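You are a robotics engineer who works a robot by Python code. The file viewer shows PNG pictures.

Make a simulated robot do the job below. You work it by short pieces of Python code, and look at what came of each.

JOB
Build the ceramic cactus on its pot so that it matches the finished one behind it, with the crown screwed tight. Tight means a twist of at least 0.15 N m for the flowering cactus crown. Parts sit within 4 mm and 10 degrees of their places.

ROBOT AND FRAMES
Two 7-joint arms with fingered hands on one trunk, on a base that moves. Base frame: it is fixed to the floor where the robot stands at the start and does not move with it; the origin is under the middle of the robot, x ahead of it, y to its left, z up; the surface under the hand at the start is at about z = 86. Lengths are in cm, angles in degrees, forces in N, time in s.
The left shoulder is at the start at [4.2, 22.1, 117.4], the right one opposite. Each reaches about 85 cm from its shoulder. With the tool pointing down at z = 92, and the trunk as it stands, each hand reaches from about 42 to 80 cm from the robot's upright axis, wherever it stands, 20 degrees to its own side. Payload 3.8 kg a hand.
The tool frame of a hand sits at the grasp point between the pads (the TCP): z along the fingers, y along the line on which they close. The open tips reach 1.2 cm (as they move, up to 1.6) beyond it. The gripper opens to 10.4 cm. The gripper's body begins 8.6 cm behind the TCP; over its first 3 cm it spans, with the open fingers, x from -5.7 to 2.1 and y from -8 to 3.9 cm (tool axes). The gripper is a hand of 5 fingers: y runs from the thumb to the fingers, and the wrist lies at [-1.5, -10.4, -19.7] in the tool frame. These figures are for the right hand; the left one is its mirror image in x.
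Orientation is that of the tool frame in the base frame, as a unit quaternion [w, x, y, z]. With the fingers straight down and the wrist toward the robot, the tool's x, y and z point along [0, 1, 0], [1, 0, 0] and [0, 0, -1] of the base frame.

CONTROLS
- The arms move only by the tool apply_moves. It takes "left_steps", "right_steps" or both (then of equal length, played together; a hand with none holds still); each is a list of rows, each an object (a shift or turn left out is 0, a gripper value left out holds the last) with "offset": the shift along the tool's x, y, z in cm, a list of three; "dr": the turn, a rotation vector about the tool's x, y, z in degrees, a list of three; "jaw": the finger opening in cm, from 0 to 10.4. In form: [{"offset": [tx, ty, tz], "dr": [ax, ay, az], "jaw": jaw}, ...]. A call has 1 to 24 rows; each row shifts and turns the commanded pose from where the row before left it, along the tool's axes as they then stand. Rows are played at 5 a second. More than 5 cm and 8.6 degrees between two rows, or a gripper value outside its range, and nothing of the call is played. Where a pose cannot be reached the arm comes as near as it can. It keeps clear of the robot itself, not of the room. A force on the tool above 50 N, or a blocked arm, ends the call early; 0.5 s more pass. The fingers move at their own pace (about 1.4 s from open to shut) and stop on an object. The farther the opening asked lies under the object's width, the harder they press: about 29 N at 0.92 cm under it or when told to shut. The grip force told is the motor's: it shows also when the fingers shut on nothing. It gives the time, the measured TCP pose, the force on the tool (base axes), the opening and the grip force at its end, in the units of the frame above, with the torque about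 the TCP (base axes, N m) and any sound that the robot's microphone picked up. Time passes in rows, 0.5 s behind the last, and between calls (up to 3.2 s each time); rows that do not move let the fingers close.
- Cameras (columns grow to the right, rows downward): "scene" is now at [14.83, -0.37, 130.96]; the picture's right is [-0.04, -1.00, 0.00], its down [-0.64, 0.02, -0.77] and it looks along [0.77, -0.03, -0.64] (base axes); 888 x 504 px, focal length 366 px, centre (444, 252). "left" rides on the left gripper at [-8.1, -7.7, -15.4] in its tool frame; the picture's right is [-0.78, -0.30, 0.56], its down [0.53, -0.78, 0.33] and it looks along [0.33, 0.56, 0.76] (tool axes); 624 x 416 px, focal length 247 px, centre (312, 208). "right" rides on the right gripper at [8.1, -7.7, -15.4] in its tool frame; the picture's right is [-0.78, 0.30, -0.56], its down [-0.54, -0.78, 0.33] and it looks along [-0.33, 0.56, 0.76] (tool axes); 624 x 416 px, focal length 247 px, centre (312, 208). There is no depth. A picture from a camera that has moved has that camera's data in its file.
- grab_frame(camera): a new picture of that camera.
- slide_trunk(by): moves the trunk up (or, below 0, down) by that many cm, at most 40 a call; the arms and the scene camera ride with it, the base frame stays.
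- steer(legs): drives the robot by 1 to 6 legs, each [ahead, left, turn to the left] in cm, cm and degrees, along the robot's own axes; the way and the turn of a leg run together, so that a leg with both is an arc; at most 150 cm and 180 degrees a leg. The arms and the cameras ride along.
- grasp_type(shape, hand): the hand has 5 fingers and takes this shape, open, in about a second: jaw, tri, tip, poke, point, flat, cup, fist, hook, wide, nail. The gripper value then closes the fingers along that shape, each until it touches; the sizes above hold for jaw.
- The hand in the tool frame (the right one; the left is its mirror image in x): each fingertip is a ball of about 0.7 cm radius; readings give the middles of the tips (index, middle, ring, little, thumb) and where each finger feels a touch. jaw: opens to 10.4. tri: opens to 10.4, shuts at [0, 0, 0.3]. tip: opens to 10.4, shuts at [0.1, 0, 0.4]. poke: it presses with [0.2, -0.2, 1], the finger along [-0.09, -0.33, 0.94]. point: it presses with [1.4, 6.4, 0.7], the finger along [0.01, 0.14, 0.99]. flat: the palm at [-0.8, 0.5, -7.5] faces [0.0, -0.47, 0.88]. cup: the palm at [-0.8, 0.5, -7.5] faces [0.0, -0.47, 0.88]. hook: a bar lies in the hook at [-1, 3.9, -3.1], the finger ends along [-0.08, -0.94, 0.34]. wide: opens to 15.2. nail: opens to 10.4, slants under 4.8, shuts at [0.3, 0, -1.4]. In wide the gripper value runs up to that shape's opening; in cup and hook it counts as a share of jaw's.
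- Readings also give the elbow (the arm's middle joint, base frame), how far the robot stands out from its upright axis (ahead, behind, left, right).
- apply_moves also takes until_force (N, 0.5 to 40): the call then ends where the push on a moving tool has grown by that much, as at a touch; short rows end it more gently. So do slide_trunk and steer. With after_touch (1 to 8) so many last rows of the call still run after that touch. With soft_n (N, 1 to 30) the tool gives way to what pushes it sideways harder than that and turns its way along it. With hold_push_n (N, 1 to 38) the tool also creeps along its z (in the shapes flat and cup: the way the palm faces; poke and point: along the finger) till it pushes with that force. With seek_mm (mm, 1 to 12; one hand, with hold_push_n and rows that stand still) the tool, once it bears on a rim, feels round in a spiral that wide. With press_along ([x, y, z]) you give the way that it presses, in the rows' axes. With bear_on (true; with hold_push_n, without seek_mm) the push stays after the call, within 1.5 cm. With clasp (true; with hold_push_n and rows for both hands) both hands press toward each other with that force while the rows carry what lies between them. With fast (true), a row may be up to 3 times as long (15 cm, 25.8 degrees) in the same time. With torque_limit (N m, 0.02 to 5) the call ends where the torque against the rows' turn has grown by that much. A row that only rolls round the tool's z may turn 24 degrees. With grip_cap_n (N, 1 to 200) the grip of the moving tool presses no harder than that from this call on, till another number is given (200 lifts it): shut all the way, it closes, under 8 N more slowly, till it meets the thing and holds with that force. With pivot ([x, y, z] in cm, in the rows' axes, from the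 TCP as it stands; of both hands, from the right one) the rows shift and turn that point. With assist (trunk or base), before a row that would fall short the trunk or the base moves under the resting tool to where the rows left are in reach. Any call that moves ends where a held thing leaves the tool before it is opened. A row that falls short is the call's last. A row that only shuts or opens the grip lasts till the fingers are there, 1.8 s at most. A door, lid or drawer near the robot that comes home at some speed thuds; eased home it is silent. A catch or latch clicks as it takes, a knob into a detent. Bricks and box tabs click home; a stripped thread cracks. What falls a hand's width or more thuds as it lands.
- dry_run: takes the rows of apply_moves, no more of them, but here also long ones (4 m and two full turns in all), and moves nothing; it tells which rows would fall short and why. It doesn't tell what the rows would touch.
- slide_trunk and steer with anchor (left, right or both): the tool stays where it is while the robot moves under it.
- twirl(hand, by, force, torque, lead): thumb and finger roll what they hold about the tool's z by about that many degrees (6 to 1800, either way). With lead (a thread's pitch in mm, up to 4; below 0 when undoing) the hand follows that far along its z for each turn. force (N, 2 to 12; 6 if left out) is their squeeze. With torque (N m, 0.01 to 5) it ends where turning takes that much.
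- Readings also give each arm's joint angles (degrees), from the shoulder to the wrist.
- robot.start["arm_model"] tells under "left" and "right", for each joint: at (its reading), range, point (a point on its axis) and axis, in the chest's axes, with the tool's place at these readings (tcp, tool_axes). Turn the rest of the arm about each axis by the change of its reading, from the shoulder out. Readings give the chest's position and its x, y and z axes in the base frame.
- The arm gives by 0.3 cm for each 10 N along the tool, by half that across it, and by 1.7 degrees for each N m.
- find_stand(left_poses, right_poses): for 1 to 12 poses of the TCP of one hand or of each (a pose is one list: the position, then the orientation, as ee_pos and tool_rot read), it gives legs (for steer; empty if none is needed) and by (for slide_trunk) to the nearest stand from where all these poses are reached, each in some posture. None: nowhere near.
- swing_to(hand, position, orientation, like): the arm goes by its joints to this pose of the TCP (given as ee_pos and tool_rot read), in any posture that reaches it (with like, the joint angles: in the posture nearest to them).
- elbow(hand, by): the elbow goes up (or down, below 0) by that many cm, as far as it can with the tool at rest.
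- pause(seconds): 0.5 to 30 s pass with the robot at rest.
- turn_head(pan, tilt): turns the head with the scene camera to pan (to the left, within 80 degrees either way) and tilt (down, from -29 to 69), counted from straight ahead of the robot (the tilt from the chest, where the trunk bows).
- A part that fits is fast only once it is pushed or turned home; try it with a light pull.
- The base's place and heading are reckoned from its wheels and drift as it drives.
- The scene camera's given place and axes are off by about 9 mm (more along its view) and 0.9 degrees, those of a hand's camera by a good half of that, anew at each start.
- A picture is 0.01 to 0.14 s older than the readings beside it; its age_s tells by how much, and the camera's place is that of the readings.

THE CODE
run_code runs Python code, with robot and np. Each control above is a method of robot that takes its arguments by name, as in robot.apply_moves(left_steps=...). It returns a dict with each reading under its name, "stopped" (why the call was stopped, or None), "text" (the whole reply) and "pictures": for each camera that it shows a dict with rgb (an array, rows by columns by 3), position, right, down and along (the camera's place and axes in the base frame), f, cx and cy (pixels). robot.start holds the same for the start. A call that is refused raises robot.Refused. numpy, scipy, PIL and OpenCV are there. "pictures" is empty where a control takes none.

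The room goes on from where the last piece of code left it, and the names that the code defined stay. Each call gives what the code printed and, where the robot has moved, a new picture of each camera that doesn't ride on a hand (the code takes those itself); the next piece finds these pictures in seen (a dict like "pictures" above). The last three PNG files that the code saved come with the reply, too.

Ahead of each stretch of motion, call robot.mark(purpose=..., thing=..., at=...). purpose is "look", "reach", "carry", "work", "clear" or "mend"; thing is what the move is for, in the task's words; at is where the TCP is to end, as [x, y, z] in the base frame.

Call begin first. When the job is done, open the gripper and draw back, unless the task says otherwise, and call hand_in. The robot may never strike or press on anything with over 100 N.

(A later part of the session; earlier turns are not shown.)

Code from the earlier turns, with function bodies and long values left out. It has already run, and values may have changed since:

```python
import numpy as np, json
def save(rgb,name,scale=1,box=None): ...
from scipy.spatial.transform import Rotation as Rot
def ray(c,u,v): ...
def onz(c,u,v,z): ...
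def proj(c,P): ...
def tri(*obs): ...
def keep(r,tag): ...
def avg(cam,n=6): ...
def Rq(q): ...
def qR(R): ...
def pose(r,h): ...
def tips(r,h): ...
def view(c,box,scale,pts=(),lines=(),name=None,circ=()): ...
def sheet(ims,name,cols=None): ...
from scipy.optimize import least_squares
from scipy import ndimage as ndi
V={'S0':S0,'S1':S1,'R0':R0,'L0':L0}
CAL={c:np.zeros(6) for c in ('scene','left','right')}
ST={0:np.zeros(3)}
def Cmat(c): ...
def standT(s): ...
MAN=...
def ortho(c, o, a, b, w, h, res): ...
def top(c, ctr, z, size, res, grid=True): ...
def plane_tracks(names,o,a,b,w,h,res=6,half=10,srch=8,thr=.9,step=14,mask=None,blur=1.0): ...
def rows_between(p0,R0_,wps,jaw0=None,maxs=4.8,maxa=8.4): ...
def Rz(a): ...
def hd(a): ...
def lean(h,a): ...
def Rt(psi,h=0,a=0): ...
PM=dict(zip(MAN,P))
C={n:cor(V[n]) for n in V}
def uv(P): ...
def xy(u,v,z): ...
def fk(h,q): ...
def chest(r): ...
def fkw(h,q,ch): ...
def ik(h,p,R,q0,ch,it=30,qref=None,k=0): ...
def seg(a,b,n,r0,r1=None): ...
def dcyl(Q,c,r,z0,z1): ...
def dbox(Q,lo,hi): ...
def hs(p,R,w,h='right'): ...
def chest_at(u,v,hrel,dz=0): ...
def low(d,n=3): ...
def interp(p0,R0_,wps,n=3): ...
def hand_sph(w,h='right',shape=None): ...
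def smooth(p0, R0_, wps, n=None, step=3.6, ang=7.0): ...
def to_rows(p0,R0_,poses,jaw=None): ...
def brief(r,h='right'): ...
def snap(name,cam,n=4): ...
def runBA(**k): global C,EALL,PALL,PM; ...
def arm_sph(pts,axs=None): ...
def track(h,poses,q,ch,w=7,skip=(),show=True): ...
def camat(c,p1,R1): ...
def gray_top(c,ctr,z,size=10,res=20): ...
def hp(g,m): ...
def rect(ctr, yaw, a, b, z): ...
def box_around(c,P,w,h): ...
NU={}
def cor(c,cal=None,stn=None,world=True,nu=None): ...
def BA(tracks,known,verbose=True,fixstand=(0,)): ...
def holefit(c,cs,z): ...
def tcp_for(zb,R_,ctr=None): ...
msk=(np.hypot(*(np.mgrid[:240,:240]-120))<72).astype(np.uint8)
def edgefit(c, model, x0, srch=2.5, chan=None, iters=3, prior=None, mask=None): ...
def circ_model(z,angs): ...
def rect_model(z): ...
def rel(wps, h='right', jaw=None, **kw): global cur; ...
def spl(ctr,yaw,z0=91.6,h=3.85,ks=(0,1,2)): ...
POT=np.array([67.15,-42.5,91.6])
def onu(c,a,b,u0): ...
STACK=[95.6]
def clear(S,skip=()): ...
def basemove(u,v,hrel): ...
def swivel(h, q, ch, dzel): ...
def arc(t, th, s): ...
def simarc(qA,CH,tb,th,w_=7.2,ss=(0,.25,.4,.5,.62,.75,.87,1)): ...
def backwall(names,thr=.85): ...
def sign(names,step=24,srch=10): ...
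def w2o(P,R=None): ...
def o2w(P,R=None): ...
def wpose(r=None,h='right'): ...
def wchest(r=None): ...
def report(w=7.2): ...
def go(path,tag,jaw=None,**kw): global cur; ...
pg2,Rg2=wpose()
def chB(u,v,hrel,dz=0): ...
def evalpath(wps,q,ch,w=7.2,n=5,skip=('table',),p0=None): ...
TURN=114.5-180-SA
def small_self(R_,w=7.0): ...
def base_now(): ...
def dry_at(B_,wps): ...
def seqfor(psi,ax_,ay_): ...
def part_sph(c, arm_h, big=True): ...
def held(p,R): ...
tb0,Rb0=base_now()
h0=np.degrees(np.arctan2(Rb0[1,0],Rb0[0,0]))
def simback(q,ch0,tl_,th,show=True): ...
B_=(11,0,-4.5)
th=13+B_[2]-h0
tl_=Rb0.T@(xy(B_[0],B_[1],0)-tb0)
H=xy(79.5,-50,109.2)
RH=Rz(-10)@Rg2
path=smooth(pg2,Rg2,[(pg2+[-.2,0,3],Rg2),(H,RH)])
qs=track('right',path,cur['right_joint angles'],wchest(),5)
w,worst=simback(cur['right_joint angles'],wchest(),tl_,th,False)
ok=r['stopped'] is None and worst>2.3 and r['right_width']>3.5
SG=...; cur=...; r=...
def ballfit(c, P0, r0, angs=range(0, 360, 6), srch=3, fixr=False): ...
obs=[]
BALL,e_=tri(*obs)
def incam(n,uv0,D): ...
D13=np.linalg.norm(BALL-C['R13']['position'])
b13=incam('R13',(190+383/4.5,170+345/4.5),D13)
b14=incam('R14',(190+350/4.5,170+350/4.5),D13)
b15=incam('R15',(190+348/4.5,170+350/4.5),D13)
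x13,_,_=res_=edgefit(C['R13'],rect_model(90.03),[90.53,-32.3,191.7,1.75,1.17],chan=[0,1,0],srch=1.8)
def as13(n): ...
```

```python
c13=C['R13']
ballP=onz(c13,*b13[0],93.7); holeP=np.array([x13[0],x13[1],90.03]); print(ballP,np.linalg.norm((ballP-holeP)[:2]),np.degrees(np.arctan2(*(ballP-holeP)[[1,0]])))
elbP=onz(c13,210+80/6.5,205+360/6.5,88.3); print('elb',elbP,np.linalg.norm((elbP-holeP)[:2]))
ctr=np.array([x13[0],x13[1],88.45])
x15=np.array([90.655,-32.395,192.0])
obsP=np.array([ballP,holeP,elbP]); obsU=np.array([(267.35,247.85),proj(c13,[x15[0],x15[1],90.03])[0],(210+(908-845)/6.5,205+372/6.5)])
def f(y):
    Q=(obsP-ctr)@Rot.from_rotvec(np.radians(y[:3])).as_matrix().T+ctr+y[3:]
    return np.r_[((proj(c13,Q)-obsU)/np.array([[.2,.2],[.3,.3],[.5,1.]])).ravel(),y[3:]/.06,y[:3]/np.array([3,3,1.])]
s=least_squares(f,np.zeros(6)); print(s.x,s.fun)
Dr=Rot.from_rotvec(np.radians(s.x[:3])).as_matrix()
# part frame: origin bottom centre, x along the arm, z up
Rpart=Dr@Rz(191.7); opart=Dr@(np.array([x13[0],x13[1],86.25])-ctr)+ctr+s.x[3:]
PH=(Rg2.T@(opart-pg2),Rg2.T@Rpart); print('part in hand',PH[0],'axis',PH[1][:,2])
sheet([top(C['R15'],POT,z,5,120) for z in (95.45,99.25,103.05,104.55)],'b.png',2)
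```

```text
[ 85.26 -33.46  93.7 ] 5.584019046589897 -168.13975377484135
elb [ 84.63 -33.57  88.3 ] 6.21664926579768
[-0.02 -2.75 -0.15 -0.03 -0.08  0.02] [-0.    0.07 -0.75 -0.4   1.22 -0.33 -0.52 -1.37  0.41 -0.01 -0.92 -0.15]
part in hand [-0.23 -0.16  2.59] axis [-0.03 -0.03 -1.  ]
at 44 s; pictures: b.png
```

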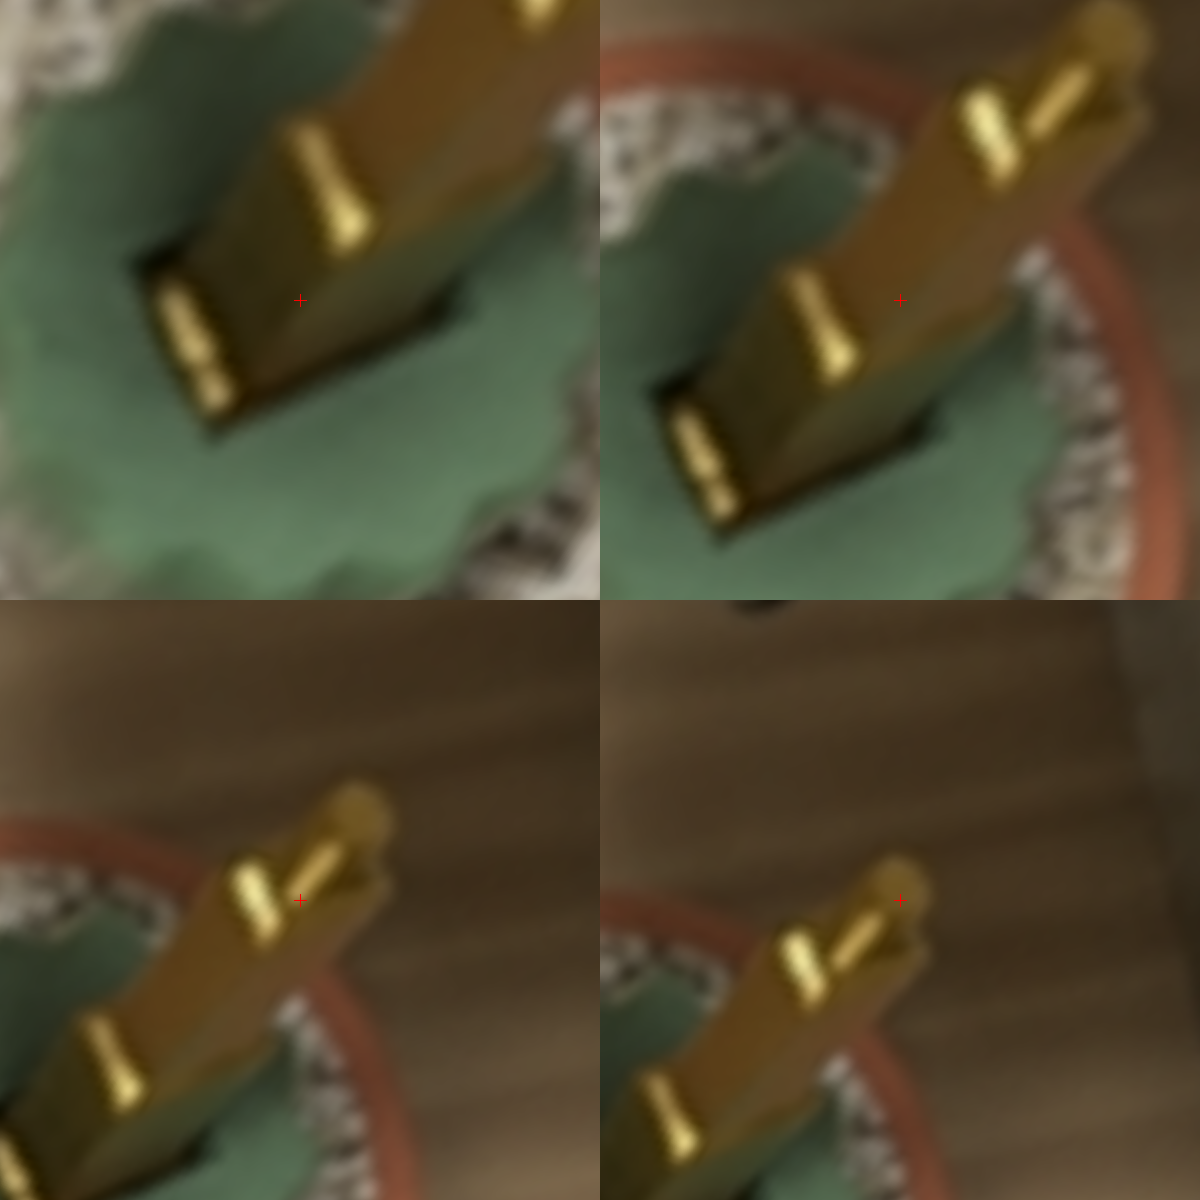

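```python
def truepose(n):
    a=cor(V[n]); b=cor(V[n],nu={}); D=Cmat(a)@Cmat(b).T; p,R=wpose(V[n]['r'])
    return a['position']+D@(p-b['position']),D@R
def tool_for(ctr,zb,yaw):
    R=Rz(yaw)@PH[1].T; return np.array([ctr[0],ctr[1],zb])-R@PH[0],R
def go2(p,R,path,tag,jaw=None,**kw):
    global cur
    r=keep(robot.apply_moves(right_steps=to_rows(p,R,path,jaw),**kw),tag); cur=r; brief(r); report(); return r
POT=np.array([67.19,-42.5,91.6])
p,R=truepose('R15'); print(p-wpose()[0])
T,RT=tool_for(POT,105.4,114.5); print(T)
path=smooth(p,R,[(T+[.3,.3,.7],Rz(5)@RT),(T,RT)])
track('right',path[::2],cur['right_joint angles'],wchest(),5)
r=go2(p,R,path,'over2')
def gravel(names): return plane_tracks(names,np.array([POT[0]+6,POT[1]+6,91.6]),np.array([0,-1.,0]),np.array([-1.,0,0]),12,12,res=20,half=14,srch=8,thr=.8,step=16,mask=(msk&(np.hypot(*(np.mgrid[:240,:240]-120))>55)).astype(np.uint8),blur=2.2)
snap('R16','right');snap('S16','scene')
SG+=sign(['R16','R15','S16','R7'],30)+backwall(['R16','R15','R7'])+gravel(['R16','R15','R4','R7'])
runBA(verbose=False); print(ST[3],NU['R15'],NU['R16'])
p,R=truepose('R16'); pb=p+R@PH[0]; Rp_=R@PH[1]; print('bottom',pb,'axis',Rp_[:,2],'yaw',np.degrees(np.arctan2(Rp_[1,0],Rp_[0,0])))
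c=C['S16']
sheet([view(c,box_around(c,POT+[0,0,11],100,130),7,lines=[[pb+2.6*hd(a) for a in range(0,361,15)],[POT,POT+[0,0,13]]]),view(C['R16'],(190,190,370,370),5,lines=[[POT+4.58*hd(a) for a in range(0,361,10)],rect(pb+3.78*Rp_[:,2],114.5,1.8,1.2,pb[2]+3.78)])],'a.png')
```

```text
[-0.03 -0.    0.01]
[ 67.44 -42.22 107.98]
[ 70.51 -38.47 109.03] q [ 38.  48.   2.  73.  61. -86. -41.] err 0.0 elb [ 23. -45. 117.] [('spindle', 3.6), ('sign', 7.3)] [('rwall', 6.4), ('rail', 11.4)]
[ 69.63 -39.67 109.  ] q [ 32.  49.   5.  79.  57. -84. -29.] err 0.0 elb [ 21. -46. 116.] [('spindle', 3.4), ('sign', 8.8)] [('rwall', 6.9), ('rail', 10.9)]
[ 68.73 -40.8  108.91] q [ 27.  50.   8.  84.  52. -83. -16.] err 0.0 elb [ 19. -46. 115.] [('spindle', 3.4), ('rwall', 9.7)] [('rwall', 7.9), ('rail', 10.5)]
[ 67.9  -41.75 108.72] q [ 24.  50.  10.  88.  45. -83.  -2.] err 0.0 elb [ 18. -46. 115.] [('spindle', 3.5), ('rwall', 8.4)] [('rwall', 9.0), ('rail', 10.4)]
[ 67.44 -42.22 107.98] q [ 21.  49.  10.  91.  41. -83.   6.] err 0.0 elb [ 18. -46. 114.] [('spindle', 3.1), ('rwall', 7.8)] [('rwall', 9.9), ('rail', 10.4)]
stopped: None | t 46.7
{'ee_pos': [67.38, -41.94, 108.21], 'tool_rot': [0.005, 0.739, 0.673, -0.022], 'force': [0.3, -1.2, -1.6], 'torque': [-0.05, -0.02, 0.0], 'width': 3.93, 'grasp_force': 20.3, 'shape': 'tri', 'fingertips': [[0.99, 2.59, 0.42], [-0.82, 2.83, 0.46], [-2.52, -0.5, -6.45], [-3.66, -0.52, -7.13], [-0.02, -3.15, 0.35]], 'touch': [[0.7, 2.2, 0.61], [-0.79, 2.4, 0.42], None, None, [-0.01, -2.7, 0.34]], 'joint angles': [21.1, 48.7, 11.0, 91.3, 40.0, -83.8, 5.0], 'elbow': [27.43, -40.36, 113.81], "joints allow a turn about the tool's z of": [80.0, -90.0]}
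{'trunk travel left (down, up)': [-37.9, 7.7], 'robot x, y, heading': [10.55, 1.95, 8.5], 'stands out': [56.0, 36.2, 57.5, 58.3], 'chest position': [7.9, 1.31, 130.89], 'chest axes': [[0.9882, 0.152, -0.0175], [-0.1521, 0.9884, 0.0002], [0.0173, 0.0025, 0.9998]], 'head pan, tilt': [-33.0, 27.0]}
world tcp [ 67.49 -41.89 108.21] hand [('spindle', 4.0), ('rwall', 8.1), ('sign', 11.6)] arm [('rwall', 10.2), ('rail', 10.7), ('sign', 17.7)]
tip [ 67.16 -42.39 104.61]; smallhole [ 53.07 -45.45  90.  ]; smallball [ 54.07 -39.94  91.09]; signtr [ 68.07 -27.74 112.54]; signbr [ 53.59 -31.15  86.29]; basehole [40.8  -5.62 90.03]; signbl [44.15  9.9  86.37]; flower [39.23 34.22 91.1 ]; mflower [ 53.76  32.33 108.65]; mbig [ 52.49  37.78 103.08]; msmall [ 55.08  26.84 104.44]; farhole [ 90.46 -32.27  90.19]; farball [ 84.81 -33.46  94.1 ]; 
[ 0.08  0.07 -0.19] [-0.03 -0.04  0.02 -0.02 -0.   -0.01] [ 0.02  0.05  0.08  0.02  0.   -0.04]
bottom [ 67.2  -42.21 105.68] axis [-0.01  0.01  1.  ] yaw 114.62234090326673
at 47 s; pictures: scene, a.png
```

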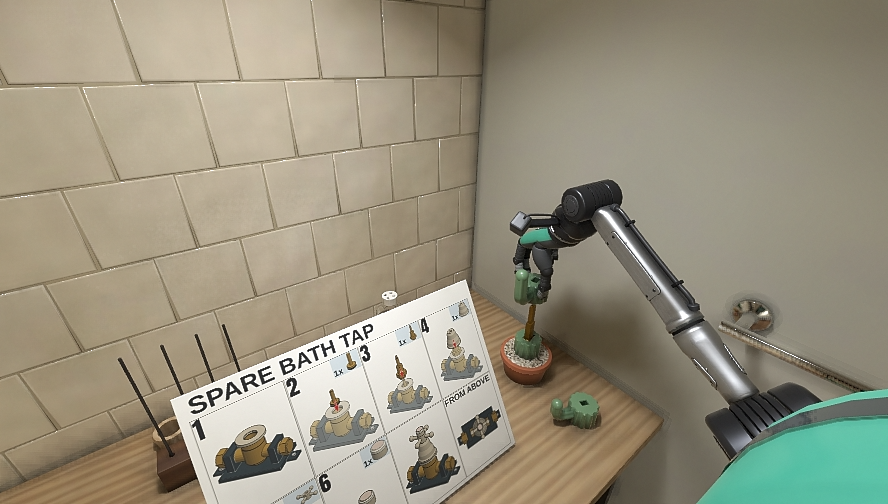

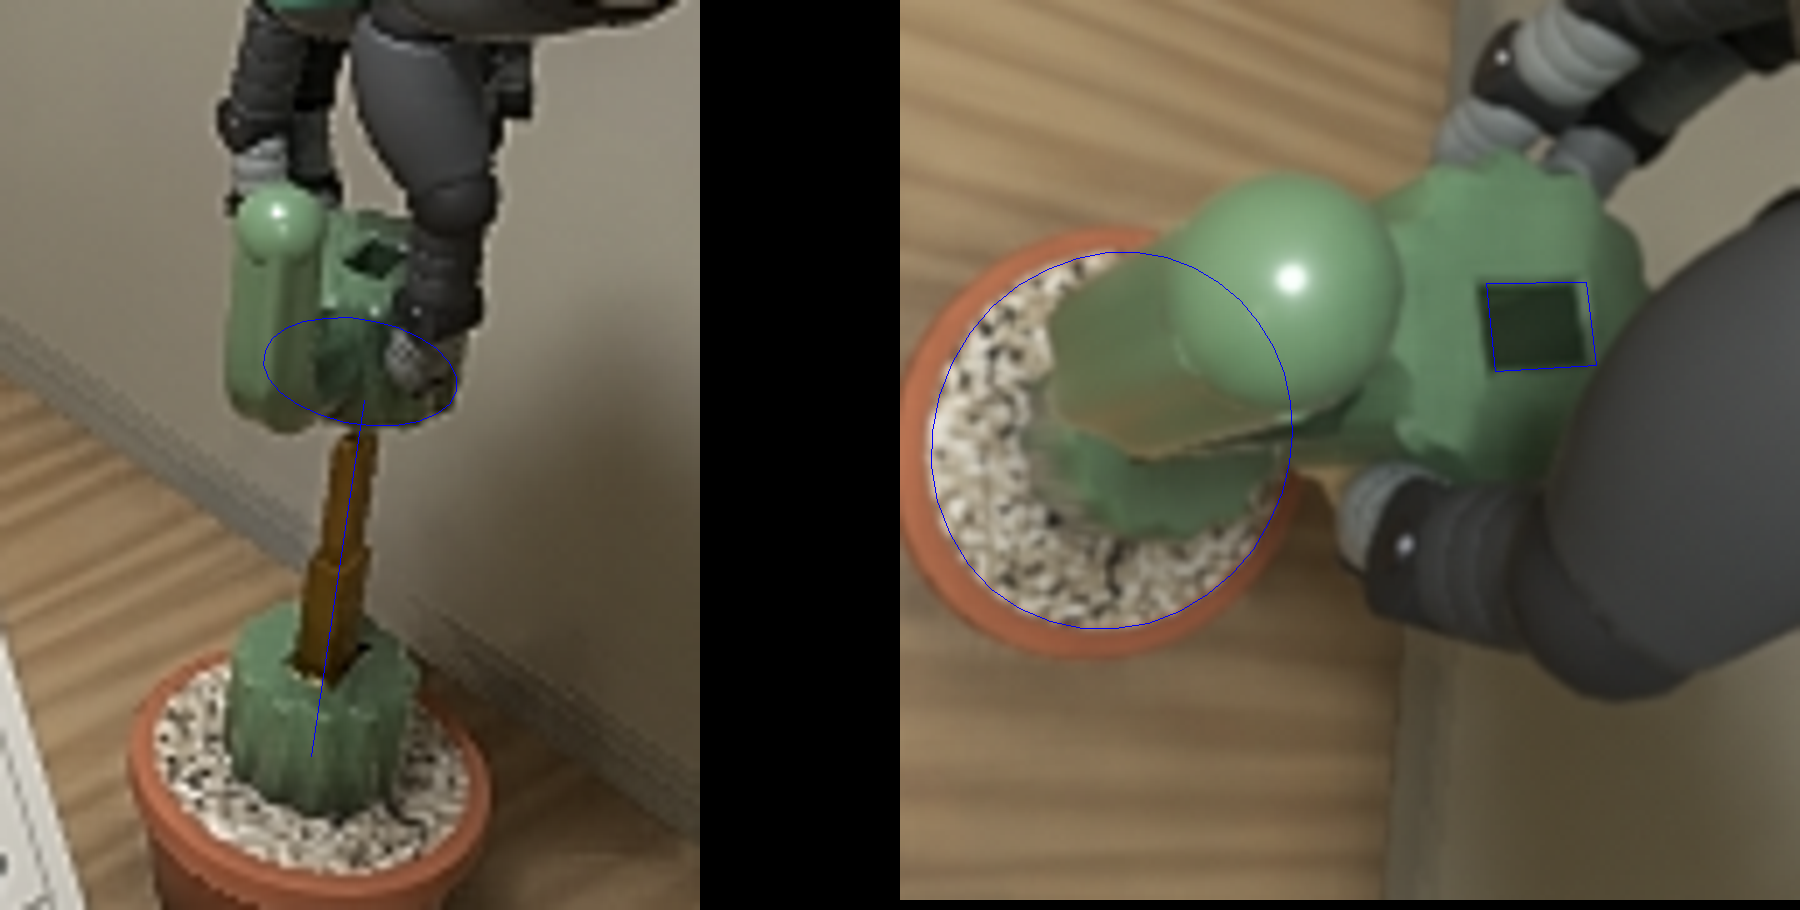

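```python
def lower(p,R,T,RT,zs,tag,**kw):
    # first row takes the sideways correction, the rest go straight down (zs: TCP drops from the present height)
    path=[(np.array([T[0],T[1],p[2]-z]),RT) for z in zs]
    return go2(p,R,path,tag,**kw)
T,RT=tool_for(POT,105.4,114.5)
r=lower(p,R,T,RT,[.4,1.0,1.8,2.6,3.6,5.5],'thread2',until_force=4)
snap('R17','right');snap('S17','scene')
SG+=sign(['R17','R16','S17'],30)+backwall(['R17','R16'])+gravel(['R17','R16','R15'])
runBA(verbose=False)
p,R=truepose('R17'); pb=p+R@PH[0]; Rp_=R@PH[1]; print('bottom',pb,'axis',Rp_[:,2],'yaw',np.degrees(np.arctan2(Rp_[1,0],Rp_[0,0])))
c=C['S17']
sheet([view(c,box_around(c,POT+[0,0,9],100,130),7),view(C['R17'],(280,220,360,290),12,lines=[rect(pb+3.78*Rp_[:,2],114.5,1.8,1.2,pb[2]+3.78),[POT+[0,0,13]+.27*hd(a) for a in range(0,361,30)]])],'a.png')
```

```text
stopped: None | t 49.9
{'ee_pos': [67.23, -42.14, 102.77], 'tool_rot': [-0.001, 0.739, 0.673, -0.019], 'force': [0.0, 0.1, -3.1], 'torque': [-0.02, -0.03, 0.0], 'width': 3.93, 'grasp_force': 19.8, 'shape': 'tri', 'fingertips': [[0.99, 2.59, 0.42], [-0.82, 2.83, 0.46], [-2.52, -0.5, -6.45], [-3.66, -0.52, -7.13], [-0.02, -3.15, 0.35]], 'touch': [[0.67, 2.22, 0.4], [-0.81, 2.42, 0.34], None, None, [-0.11, -2.69, 0.3]], 'joint angles': [15.9, 45.8, 11.7, 89.0, 38.7, -77.1, 3.6], 'elbow': [26.28, -39.56, 112.09], "joints allow a turn about the tool's z of": [130.0, -80.0]}
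{'trunk travel left (down, up)': [-37.9, 7.7], 'robot x, y, heading': [10.55, 1.95, 8.5], 'stands out': [55.9, 36.2, 57.5, 58.6], 'chest position': [7.9, 1.31, 130.89], 'chest axes': [[0.9882, 0.152, -0.0175], [-0.1521, 0.9884, 0.0002], [0.0173, 0.0024, 0.9998]], 'head pan, tilt': [-33.0, 27.0]}
world tcp [ 67.3  -42.09 102.77] hand [('spindle', 2.0), ('rwall', 7.9), ('sign', 8.0)] arm [('rwall', 9.9), ('rail', 11.0), ('sign', 14.4)]
tip [ 67.17 -42.39 104.6 ]; smallhole [ 53.07 -45.45  89.99]; smallball [ 54.07 -39.94  91.08]; signtr [ 68.07 -27.74 112.53]; signbr [ 53.59 -31.15  86.28]; basehole [40.81 -5.62 90.02]; signbl [44.15  9.9  86.36]; flower [39.23 34.22 91.09]; mflower [ 53.76  32.33 108.65]; mbig [ 52.49  37.79 103.07]; msmall [ 55.08  26.85 104.43]; farhole [ 90.47 -32.27  90.18]; farball [ 84.81 -33.46  94.09]; 
bottom [ 67.03 -42.43 100.21] axis [-0. -0.  1.] yaw 114.63747652094919
at 50 s; pictures: scene, a.png
```

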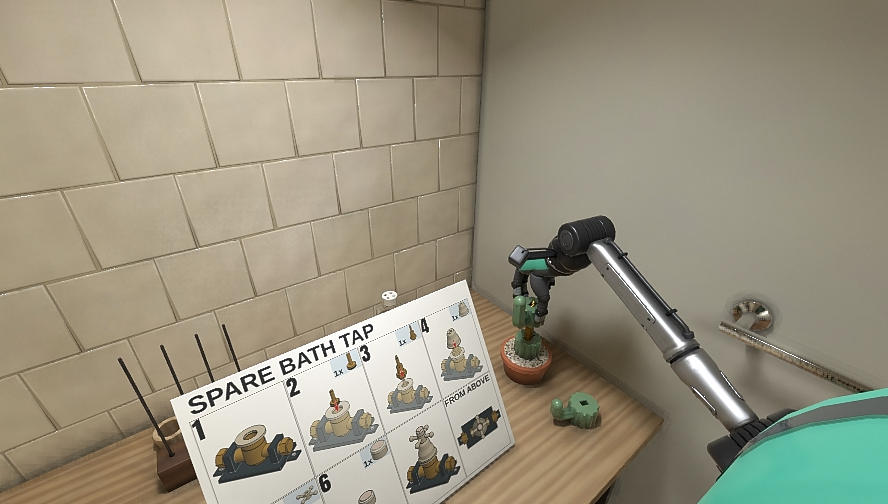

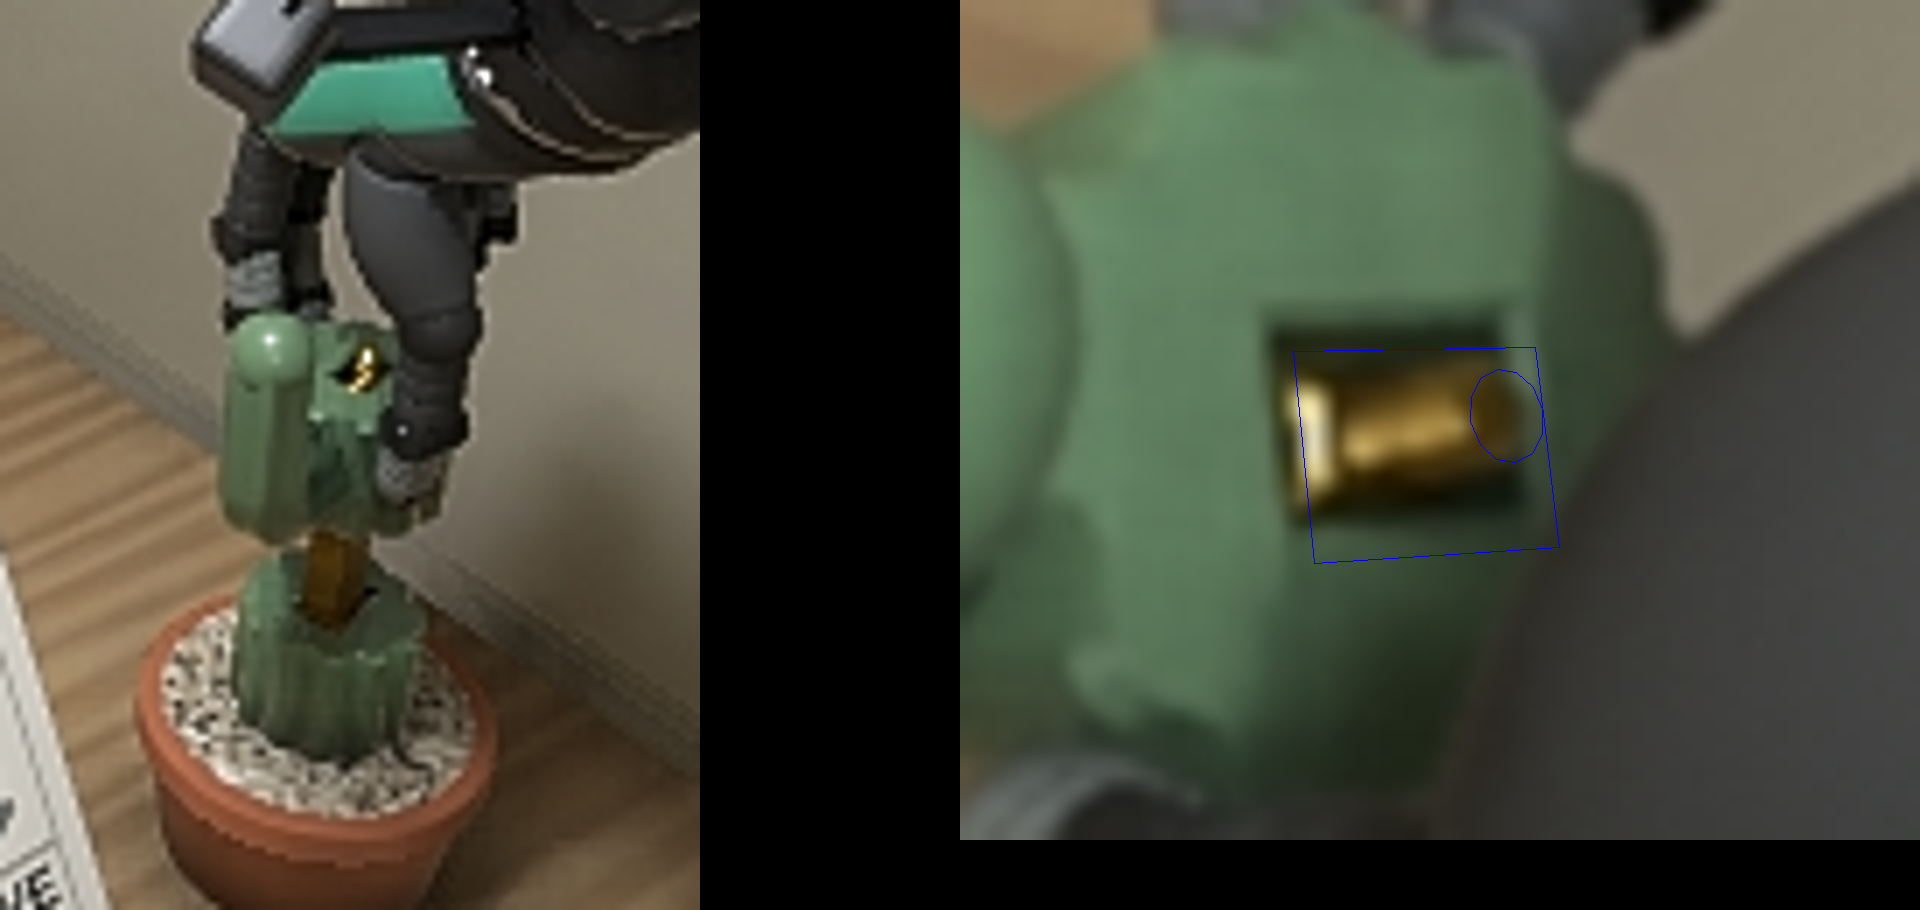

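```python
offs=[];rots=[]
for n in V:
    if V[n]['cam']=='right' and 'r' in V[n]:
        p_,R_=pose(V[n]['r'],'right'); offs.append(R_.T@(V[n]['position']-p_)); rots.append(R_.T@Cmat(V[n]))
offs=np.array(offs); print(offs.round(2).T)
CT=(np.median(offs,0),Rot.from_matrix(rots).mean().as_matrix()); print(CT[0])
def truepose(n):
    a=cor(V[n]); d=CAL['right']; M=Cmat(a)@Rot.from_rotvec(np.radians(d[:3])).as_matrix().T; pos=a['position']-M@d[3:]
    R=M@CT[1].T; return pos-R@CT[0],R
# part in the camera's own axes, from the gripping picture
M13=Cmat(c13); PC=(M13.T@(opart-c13['position']),M13.T@Rpart)
def partw(n):
    a=cor(V[n]); M=Cmat(a); return a['position']+M@PC[0],M@PC[1]
for n in ('R15','R16','R17'):
    pb,Rp_=partw(n); print(n,pb,Rp_[:,2].round(3),np.degrees(np.arctan2(Rp_[1,0],Rp_[0,0])),truepose(n)[0]-wpose(V[n]['r'])[0])
p,R=truepose('R17'); PH=(R.T@(pb-p),R.T@Rp_); print(PH[0])
sheet([view(C['R17'],(290,230,345,280),16,lines=[rect(pb+3.78*Rp_[:,2],114.5,1.8,1.2,pb[2]+3.78),[POT+[0,0,13]+.27*hd(a) for a in range(0,361,30)],rect(POT,114.5,1.15,.72,103.05)])],'a.png')
```

```text
[[  8.23   8.16   8.15   8.19   8.1    8.04   8.16   8.14   8.27   8.1    8.26   8.11   8.12   8.27   8.23   8.11   8.29]
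 [ -7.55  -7.79  -7.78  -7.62  -7.92  -7.7   -7.52  -7.75  -7.51  -7.66  -7.74  -7.71  -7.71  -7.58  -7.57  -7.68  -7.56]
 [-15.33 -15.36 -15.37 -15.47 -15.27 -15.23 -15.4  -15.46 -15.37 -15.31 -15.37 -15.5  -15.5  -15.41 -15.48 -15.28 -15.32]]
[  8.16  -7.68 -15.37]
R15 [ 70.88 -38.43 106.41] [-0.04  0.02  1.  ] 160.11691981888566 [0.03 0.14 0.1 ]
R16 [ 67.24 -42.18 105.42] [-0.01  0.01  1.  ] 114.653493360982 [-0.02 -0.01 -0.07]
R17 [ 67.2  -42.3  100.01] [ 0. -0.  1.] 114.71717550134993 [ 0.11  0.05 -0.04]
[-0.18 -0.1   2.73]
at 50 s; pictures: a.png
```

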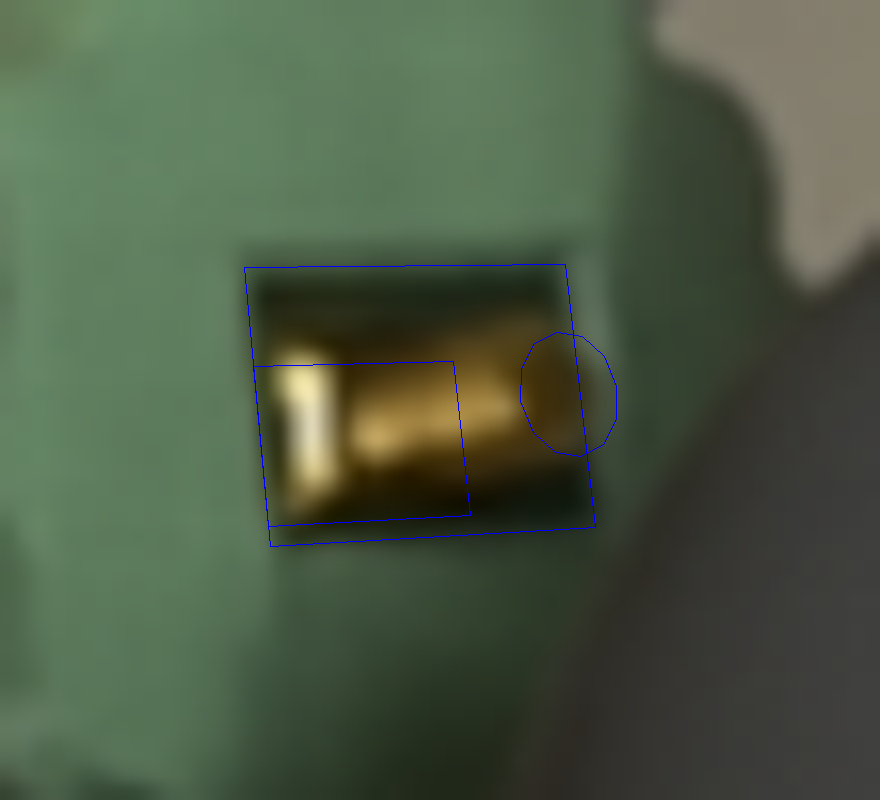

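```python
POT=np.array([67.22,-42.44,91.6])
T,RT=tool_for(POT,100,114.5)
r=lower(p,R,T,RT,[.4,.9,1.4,2.0,3.9,4.4,4.8,5.1],'seat2',until_force=5)
snap('R18','right');snap('S18','scene'); pb,Rp_=partw('R18'); print(pb)
c=cor(V['S18'])
sheet([view(c,box_around(c,POT+[0,0,8],100,130),7),view(V['R18'],(200,170,400,340),5.3)],'a.png')
```

```text
stopped: stopped in row 8 (right hand): the force on the tool changed by as much as was asked; the commanded pose now lies on the row's line, as far along as the tool got | t 52.7
{'ee_pos': [67.19, -42.26, 98.28], 'tool_rot': [0.0, 0.742, 0.67, -0.019], 'force': [0.8, 1.8, -1.8], 'torque': [-0.05, -0.09, -0.01], 'width': 4.03, 'grasp_force': 19.8, 'shape': 'tri', 'fingertips': [[0.99, 2.59, 0.42], [-0.82, 2.83, 0.46], [-2.47, -0.43, -6.47], [-3.66, -0.52, -7.13], [0.06, -3.17, 0.32]], 'touch': [[0.81, 2.18, 0.41], [-0.78, 2.4, 0.37], None, None, [0.03, -2.65, 0.3]], 'joint angles': [13.0, 43.5, 11.2, 86.3, 36.9, -71.4, 3.0], 'elbow': [25.1, -38.92, 110.62], "joints allow a turn about the tool's z of": [130.0, -80.0]}
{'trunk travel left (down, up)': [-37.9, 7.7], 'robot x, y, heading': [10.56, 1.95, 8.6], 'stands out': [55.8, 36.2, 57.6, 58.7], 'chest position': [7.71, 1.47, 130.87], 'chest axes': [[0.9882, 0.1522, -0.0174], [-0.1522, 0.9883, -0.0004], [0.0171, 0.003, 0.9998]], 'head pan, tilt': [-33.0, 27.0], 'stopped in row 8 (right hand)': "the force on the tool changed by as much as was asked; the commanded pose now lies on the row's line, as far along as the tool got"}
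world tcp [ 67.25 -42.23  98.28] hand [('spindle', 0.7), ('pot', 4.8), ('sign', 5.8)] arm [('rwall', 10.0), ('rail', 10.7), ('sign', 12.5)]
[ 67.14 -42.5   95.65]
at 53 s; pictures: scene
```

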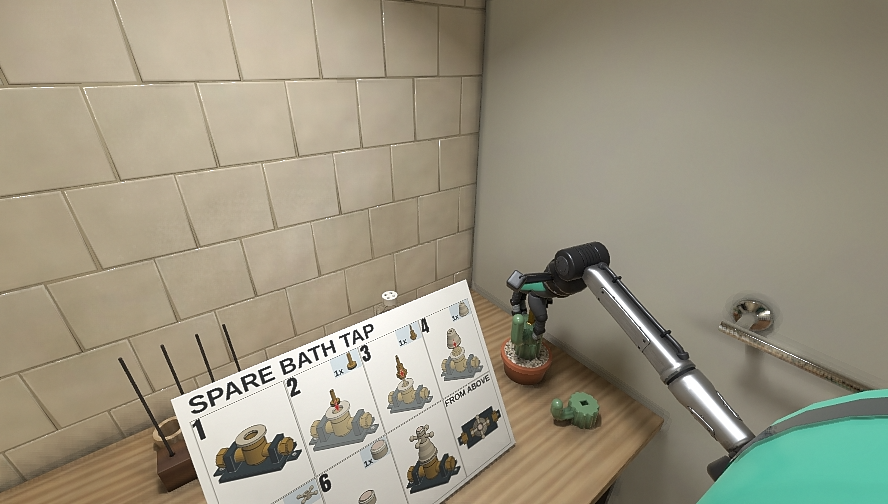

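View /workdir/runs/start0/a.png

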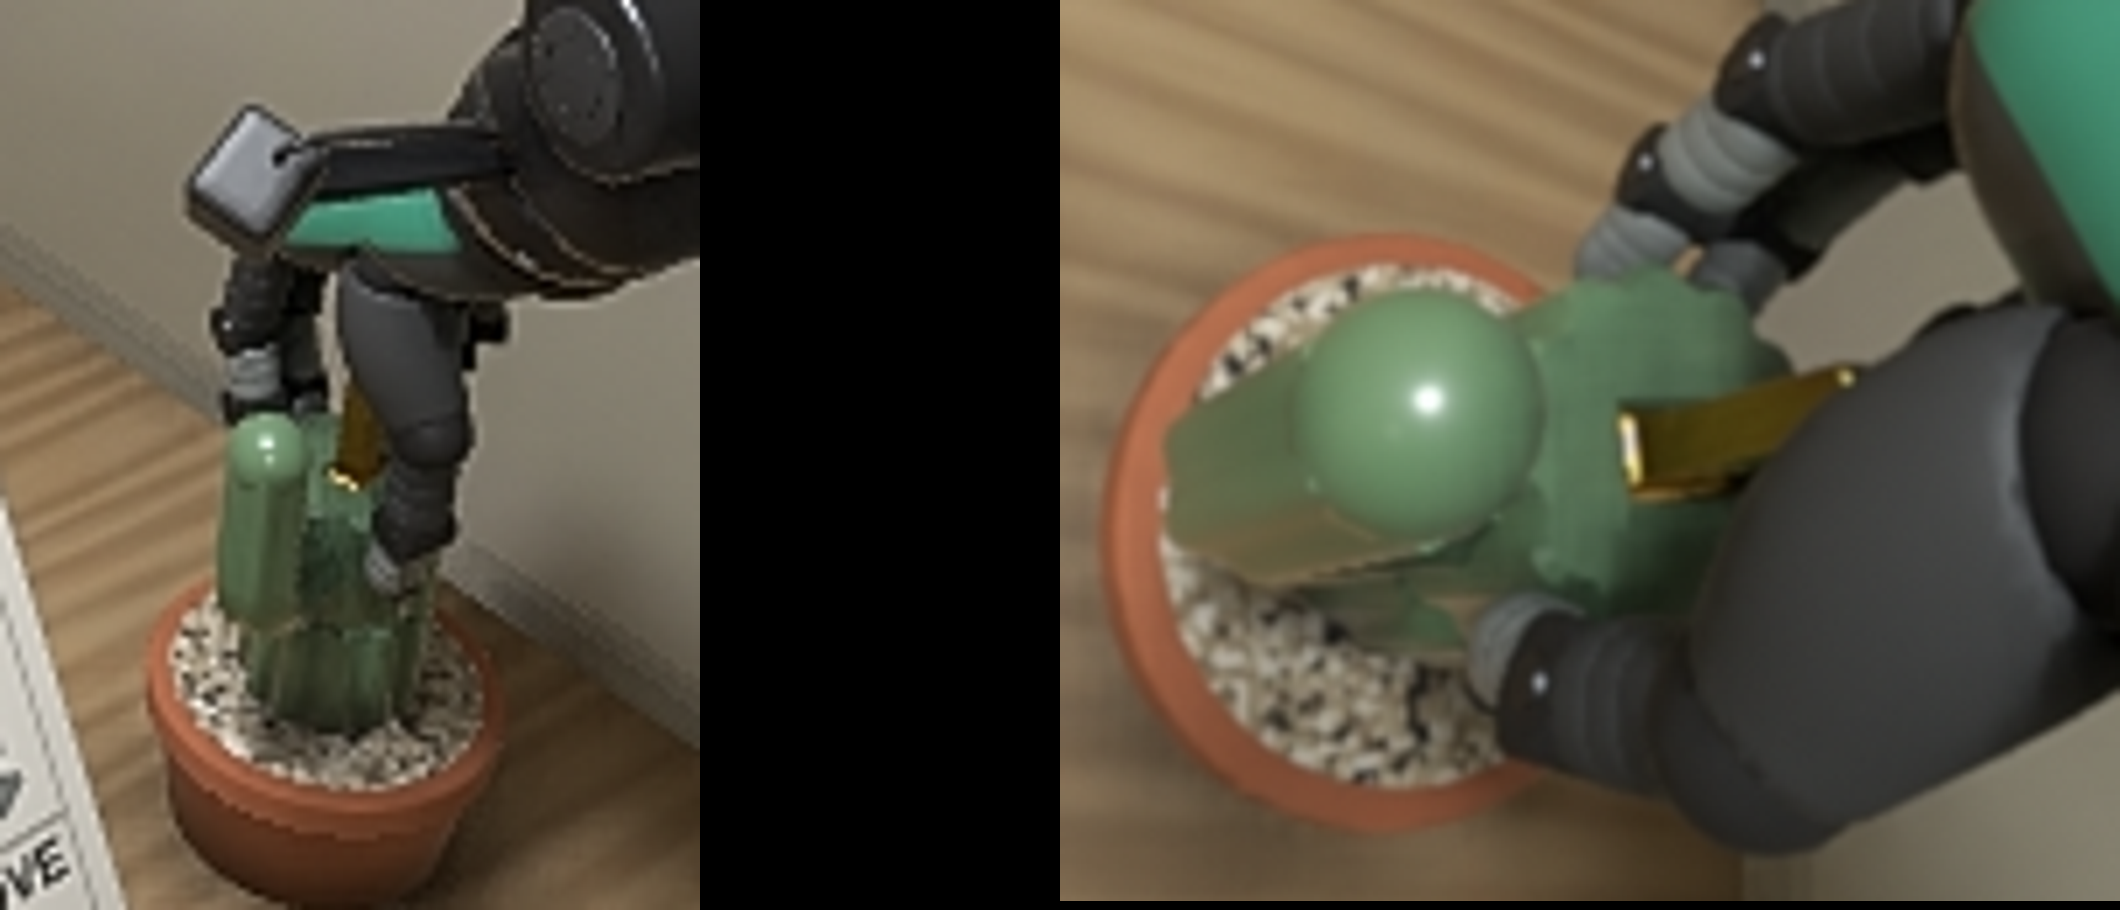

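```python
C['R18']=cor(V['R18'])
MAN['smallhole']['R9']=(59/2,711/2)
runBA(verbose=False)
for n in ('R9','R0'): print(n,edgefit(C[n],rect_model(90.03),[53.05,-45.45,79.7,1.3,.9],chan=[0,1,0],srch=1.6))
obs=[]
for n in ('R9','R15','R0','S15','S1'):
    u_,ar=ballfit(C[n],PM['smallball'],1.0,srch=1.6); obs.append((C[n],*u_))
SB,e_=tri(*obs); print(SB,e_,np.degrees(np.arctan2(*(SB-PM['smallhole'])[[1,0]])),np.linalg.norm((SB-PM['smallhole'])[:2]))
print('rail end',tri((C['S1'],1115/2,343/2),(C['R0'],808/2,662/2),(C['S15'],720.5,326),(C['S4'],616,187)))
_clear0=clear
def clear(S,skip=()):
    o=_clear0(S,skip); r=S[:,3]
    o['stack']=round(float((dcyl(S,POT,2.65,86,STACK[0])-r).min()),1)
    o['bigarm']=round(float((np.minimum(dcyl(S,POT+5.6*hd(114.5),1.2,96,104.2),dcyl(S,POT+3.8*hd(114.5),1.2,96,98.6))-r).min()),1)
    return {k:v for k,v in o.items() if k not in skip}
STACK[0]=99.3
up=np.array([POT[0],POT[1],107.9]); SM=np.array([53.06,-45.45,88.85])
p,R=truepose('R18')
for g in ((19.7,9,3),(19.7,12,5),(12,8,4),(15,10,8)):
    psi,ax_,ay_=g; la=np.hypot(ax_,ay_); lh=psi+np.degrees(np.arctan2(ax_,ay_)); Rp=Rt(psi,lh,la); Rs_=Rz(TURN)@Rp
    wps=[('up',p+[0,0,9],R),('over small',SM+[3,1,15],Rt(5,80,5)),('pre',SM+[0,0,6],Rp),('small',SM,Rp),('lift',SM+[.5,.5,4],Rp),('',SM+[4,2,14],Rz(-40)@Rp),('turn',up-[5,0,-1],Rz(-100)@Rp),('over',up,Rs_),('seat',up-[0,0,6],Rs_),('',up,Rs_)]
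    print(g,small_self(Rp),small_self(Rp,4.6)); evalpath(wps,cur['right_joint angles'],wchest(),skip=('table','small'))
    print(robot.dry_run(right_steps=to_rows(p,R,[w_[1:] for w_ in wps]))['text'].split('right fingertips')[0])
sheet([top(C[n],PM['smallhole']+[0,2,0],90.03,14,50) for n in ('R9','S15')],'b.png')
```

```text
tip [ 67.16 -42.39 104.6 ]; smallhole [ 53.07 -45.45  89.99]; smallball [ 54.07 -39.94  91.09]; signtr [ 68.07 -27.74 112.53]; signbr [ 53.59 -31.15  86.28]; basehole [40.81 -5.62 90.02]; signbl [44.15  9.9  86.36]; flower [39.23 34.22 91.09]; mflower [ 53.76  32.33 108.65]; mbig [ 52.49  37.79 103.07]; msmall [ 55.08  26.85 104.43]; farhole [ 90.47 -32.27  90.18]; farball [ 84.81 -33.46  94.09]; 
R9 (array([ 53.09, -45.46,  78.21,   1.31,   0.9 ]), 0.15, 48)
R0 (array([ 53.03, -45.47,  78.83,   1.3 ,   0.8 ]), 0.09, 48)
[ 54.15 -40.02  91.07] [0.01, 0.04, 0.04, 0.11, 0.06] 78.74340805055826 5.541711898571079
rail end (array([ 42.82, -56.09, 112.05]), [0.15, 0.07, 0.07, 0.14])
(19.7, 9, 3) 1.5 0.7
   up [ 20.  48.  12.  90.  40. -83.   5.] err 0.0 hand (0.8, 'spindle') arm (10.0, 'rwall') elb [ 18. -45. 114.]
   over small [-11.  43.  38. 109.  49. -82. -11.] err 0.0 hand (0.0, 'spindle') arm (8.8, 'rail') elb [  7. -43. 111.]
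   pre [-20.  37.  37. 105.  54. -71. -34.] err 0.0 hand (3.3, 'rail') arm (1.0, 'rail') elb [  3. -41. 109.]
   small [-19.  34.  33.  98.  52. -63. -38.] err 0.0 hand (3.1, 'pot') arm (0.9, 'rail') elb [  3. -40. 108.]
   lift [-19.  36.  35. 103.  52. -68. -34.] err 0.0 hand (3.2, 'pot') arm (1.2, 'rail') elb [  3. -41. 109.]
   turn [  36.   33.    3.   87.  -12. -114.   57.] err 3.9 hand (3.6, 'spindle') arm (12.1, 'sign') elb [ 26. -40. 113.]
   over [  72.   16.   30.   33.  -58. -114.   90.] err 3.8 hand (3.3, 'bigarm') arm (11.1, 'sign') elb [ 37. -34. 124.]
   seat [  69.   16.   32.   27.  -56. -108.   96.] err 0.0 hand (1.5, 'spindle') arm (7.7, 'sign') elb [ 36. -34. 123.]
every row is in reach

(19.7, 12, 5) 1.5 0.7
   up [ 20.  48.  12.  90.  40. -83.   5.] err 0.0 hand (0.8, 'spindle') arm (10.0, 'rwall') elb [ 18. -45. 114.]
   over small [-11.  43.  38. 109.  49. -82. -11.] err 0.0 hand (0.0, 'spindle') arm (8.8, 'rail') elb [  7. -43. 111.]
   pre [-21.  38.  36. 106.  50. -70. -31.] err 0.0 hand (4.4, 'pot') arm (2.3, 'rail') elb [  3. -41. 110.]
   small [-20.  35.  31. 100.  48. -62. -35.] err 0.0 hand (3.0, 'pot') arm (2.1, 'rail') elb [  3. -40. 108.]
   lift [-20.  37.  33. 104.  48. -68. -32.] err 0.0 hand (3.1, 'pot') arm (2.4, 'rail') elb [  3. -41. 109.]
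   turn [  39.   33.    3.   84.  -12. -114.   55.] err 4.6 hand (3.4, 'spindle') arm (12.0, 'sign') elb [ 26. -40. 113.]
   over [  77.   19.   31.   24.  -57. -114.   91.] err 4.3 hand (3.5, 'bigarm') arm (11.6, 'sign') elb [ 36. -35. 127.]
   seat [  77.   22.   33.   11.  -56. -105.  100.] err 0.1 hand (1.5, 'spindle') arm (8.9, 'sign') elb [ 36. -37. 127.]
every row is in reach

(12, 8, 4) 1.9 1.0
   up [ 20.  48.  12.  90.  40. -83.   5.] err 0.0 hand (0.8, 'spindle') arm (10.0, 'rwall') elb [ 18. -45. 114.]
   over small [-11.  43.  38. 109.  49. -82. -11.] err 0.0 hand (0.0, 'spindle') arm (8.8, 'rail') elb [  7. -43. 111.]
   pre [-19.  36.  36. 106.  48. -71. -24.] err 0.0 hand (4.4, 'rail') arm (2.1, 'rail') elb [  3. -41. 109.]
   small [-19.  33.  32.  99.  46. -63. -28.] err 0.0 hand (3.1, 'pot') arm (1.9, 'rail') elb [  3. -39. 108.]
   lift [-18.  36.  34. 104.  47. -69. -24.] err 0.0 hand (3.1, 'pot') arm (2.2, 'rail') elb [  4. -40. 109.]
   turn [  39.   28.    7.   84.  -20. -114.   59.] err 4.7 hand (4.1, 'spindle') arm (12.1, 'sign') elb [ 27. -38. 113.]
   over [  76.   17.   37.   26.  -63. -114.   99.] err 3.4 hand (3.5, 'bigarm') arm (11.5, 'sign') elb [ 37. -35. 126.]
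   seat [  76.   20.   39.   15.  -61. -107.  107.] err 0.0 hand (1.5, 'spindle') arm (8.8, 'sign') elb [ 36. -36. 126.]
every row is in reach

(15, 10, 8) 1.8 0.9
   up [ 20.  48.  12.  90.  40. -83.   5.] err 0.0 hand (0.8, 'spindle') arm (10.0, 'rwall') elb [ 18. -45. 114.]
   over small [-11.  43.  38. 109.  49. -82. -11.] err 0.0 hand (0.0, 'spindle') arm (8.8, 'rail') elb [  7. -43. 111.]
   pre [-19.  40.  34. 105.  47. -74. -24.] err 0.0 hand (4.4, 'pot') arm (3.1, 'rail') elb [  4. -42. 110.]
   small [-18.  37.  29.  99.  45. -66. -27.] err 0.0 hand (2.8, 'pot') arm (2.7, 'rail') elb [  4. -41. 109.]
   lift [-18.  39.  31. 103.  46. -71. -24.] err 0.0 hand (2.7, 'pot') arm (2.9, 'rail') elb [  4. -42. 109.]
   turn [  40.   37.   -0.   82.   -3. -114.   64.] err 5.7 hand (3.7, 'spindle') arm (12.6, 'rail') elb [ 26. -41. 115.]
   over [  74.   18.   32.   30.  -54. -114.   94.] err 6.1 hand (3.4, 'spindle') arm (11.3, 'rwall') elb [ 36. -35. 125.]
   seat [  71.   19.   35.   24.  -53. -109.   99.] err 0.3 hand (1.5, 'spindle') arm (9.5, 'sign') elb [ 36. -36. 124.]
every row is in reach
at 53 s; pictures: scene, b.png
```

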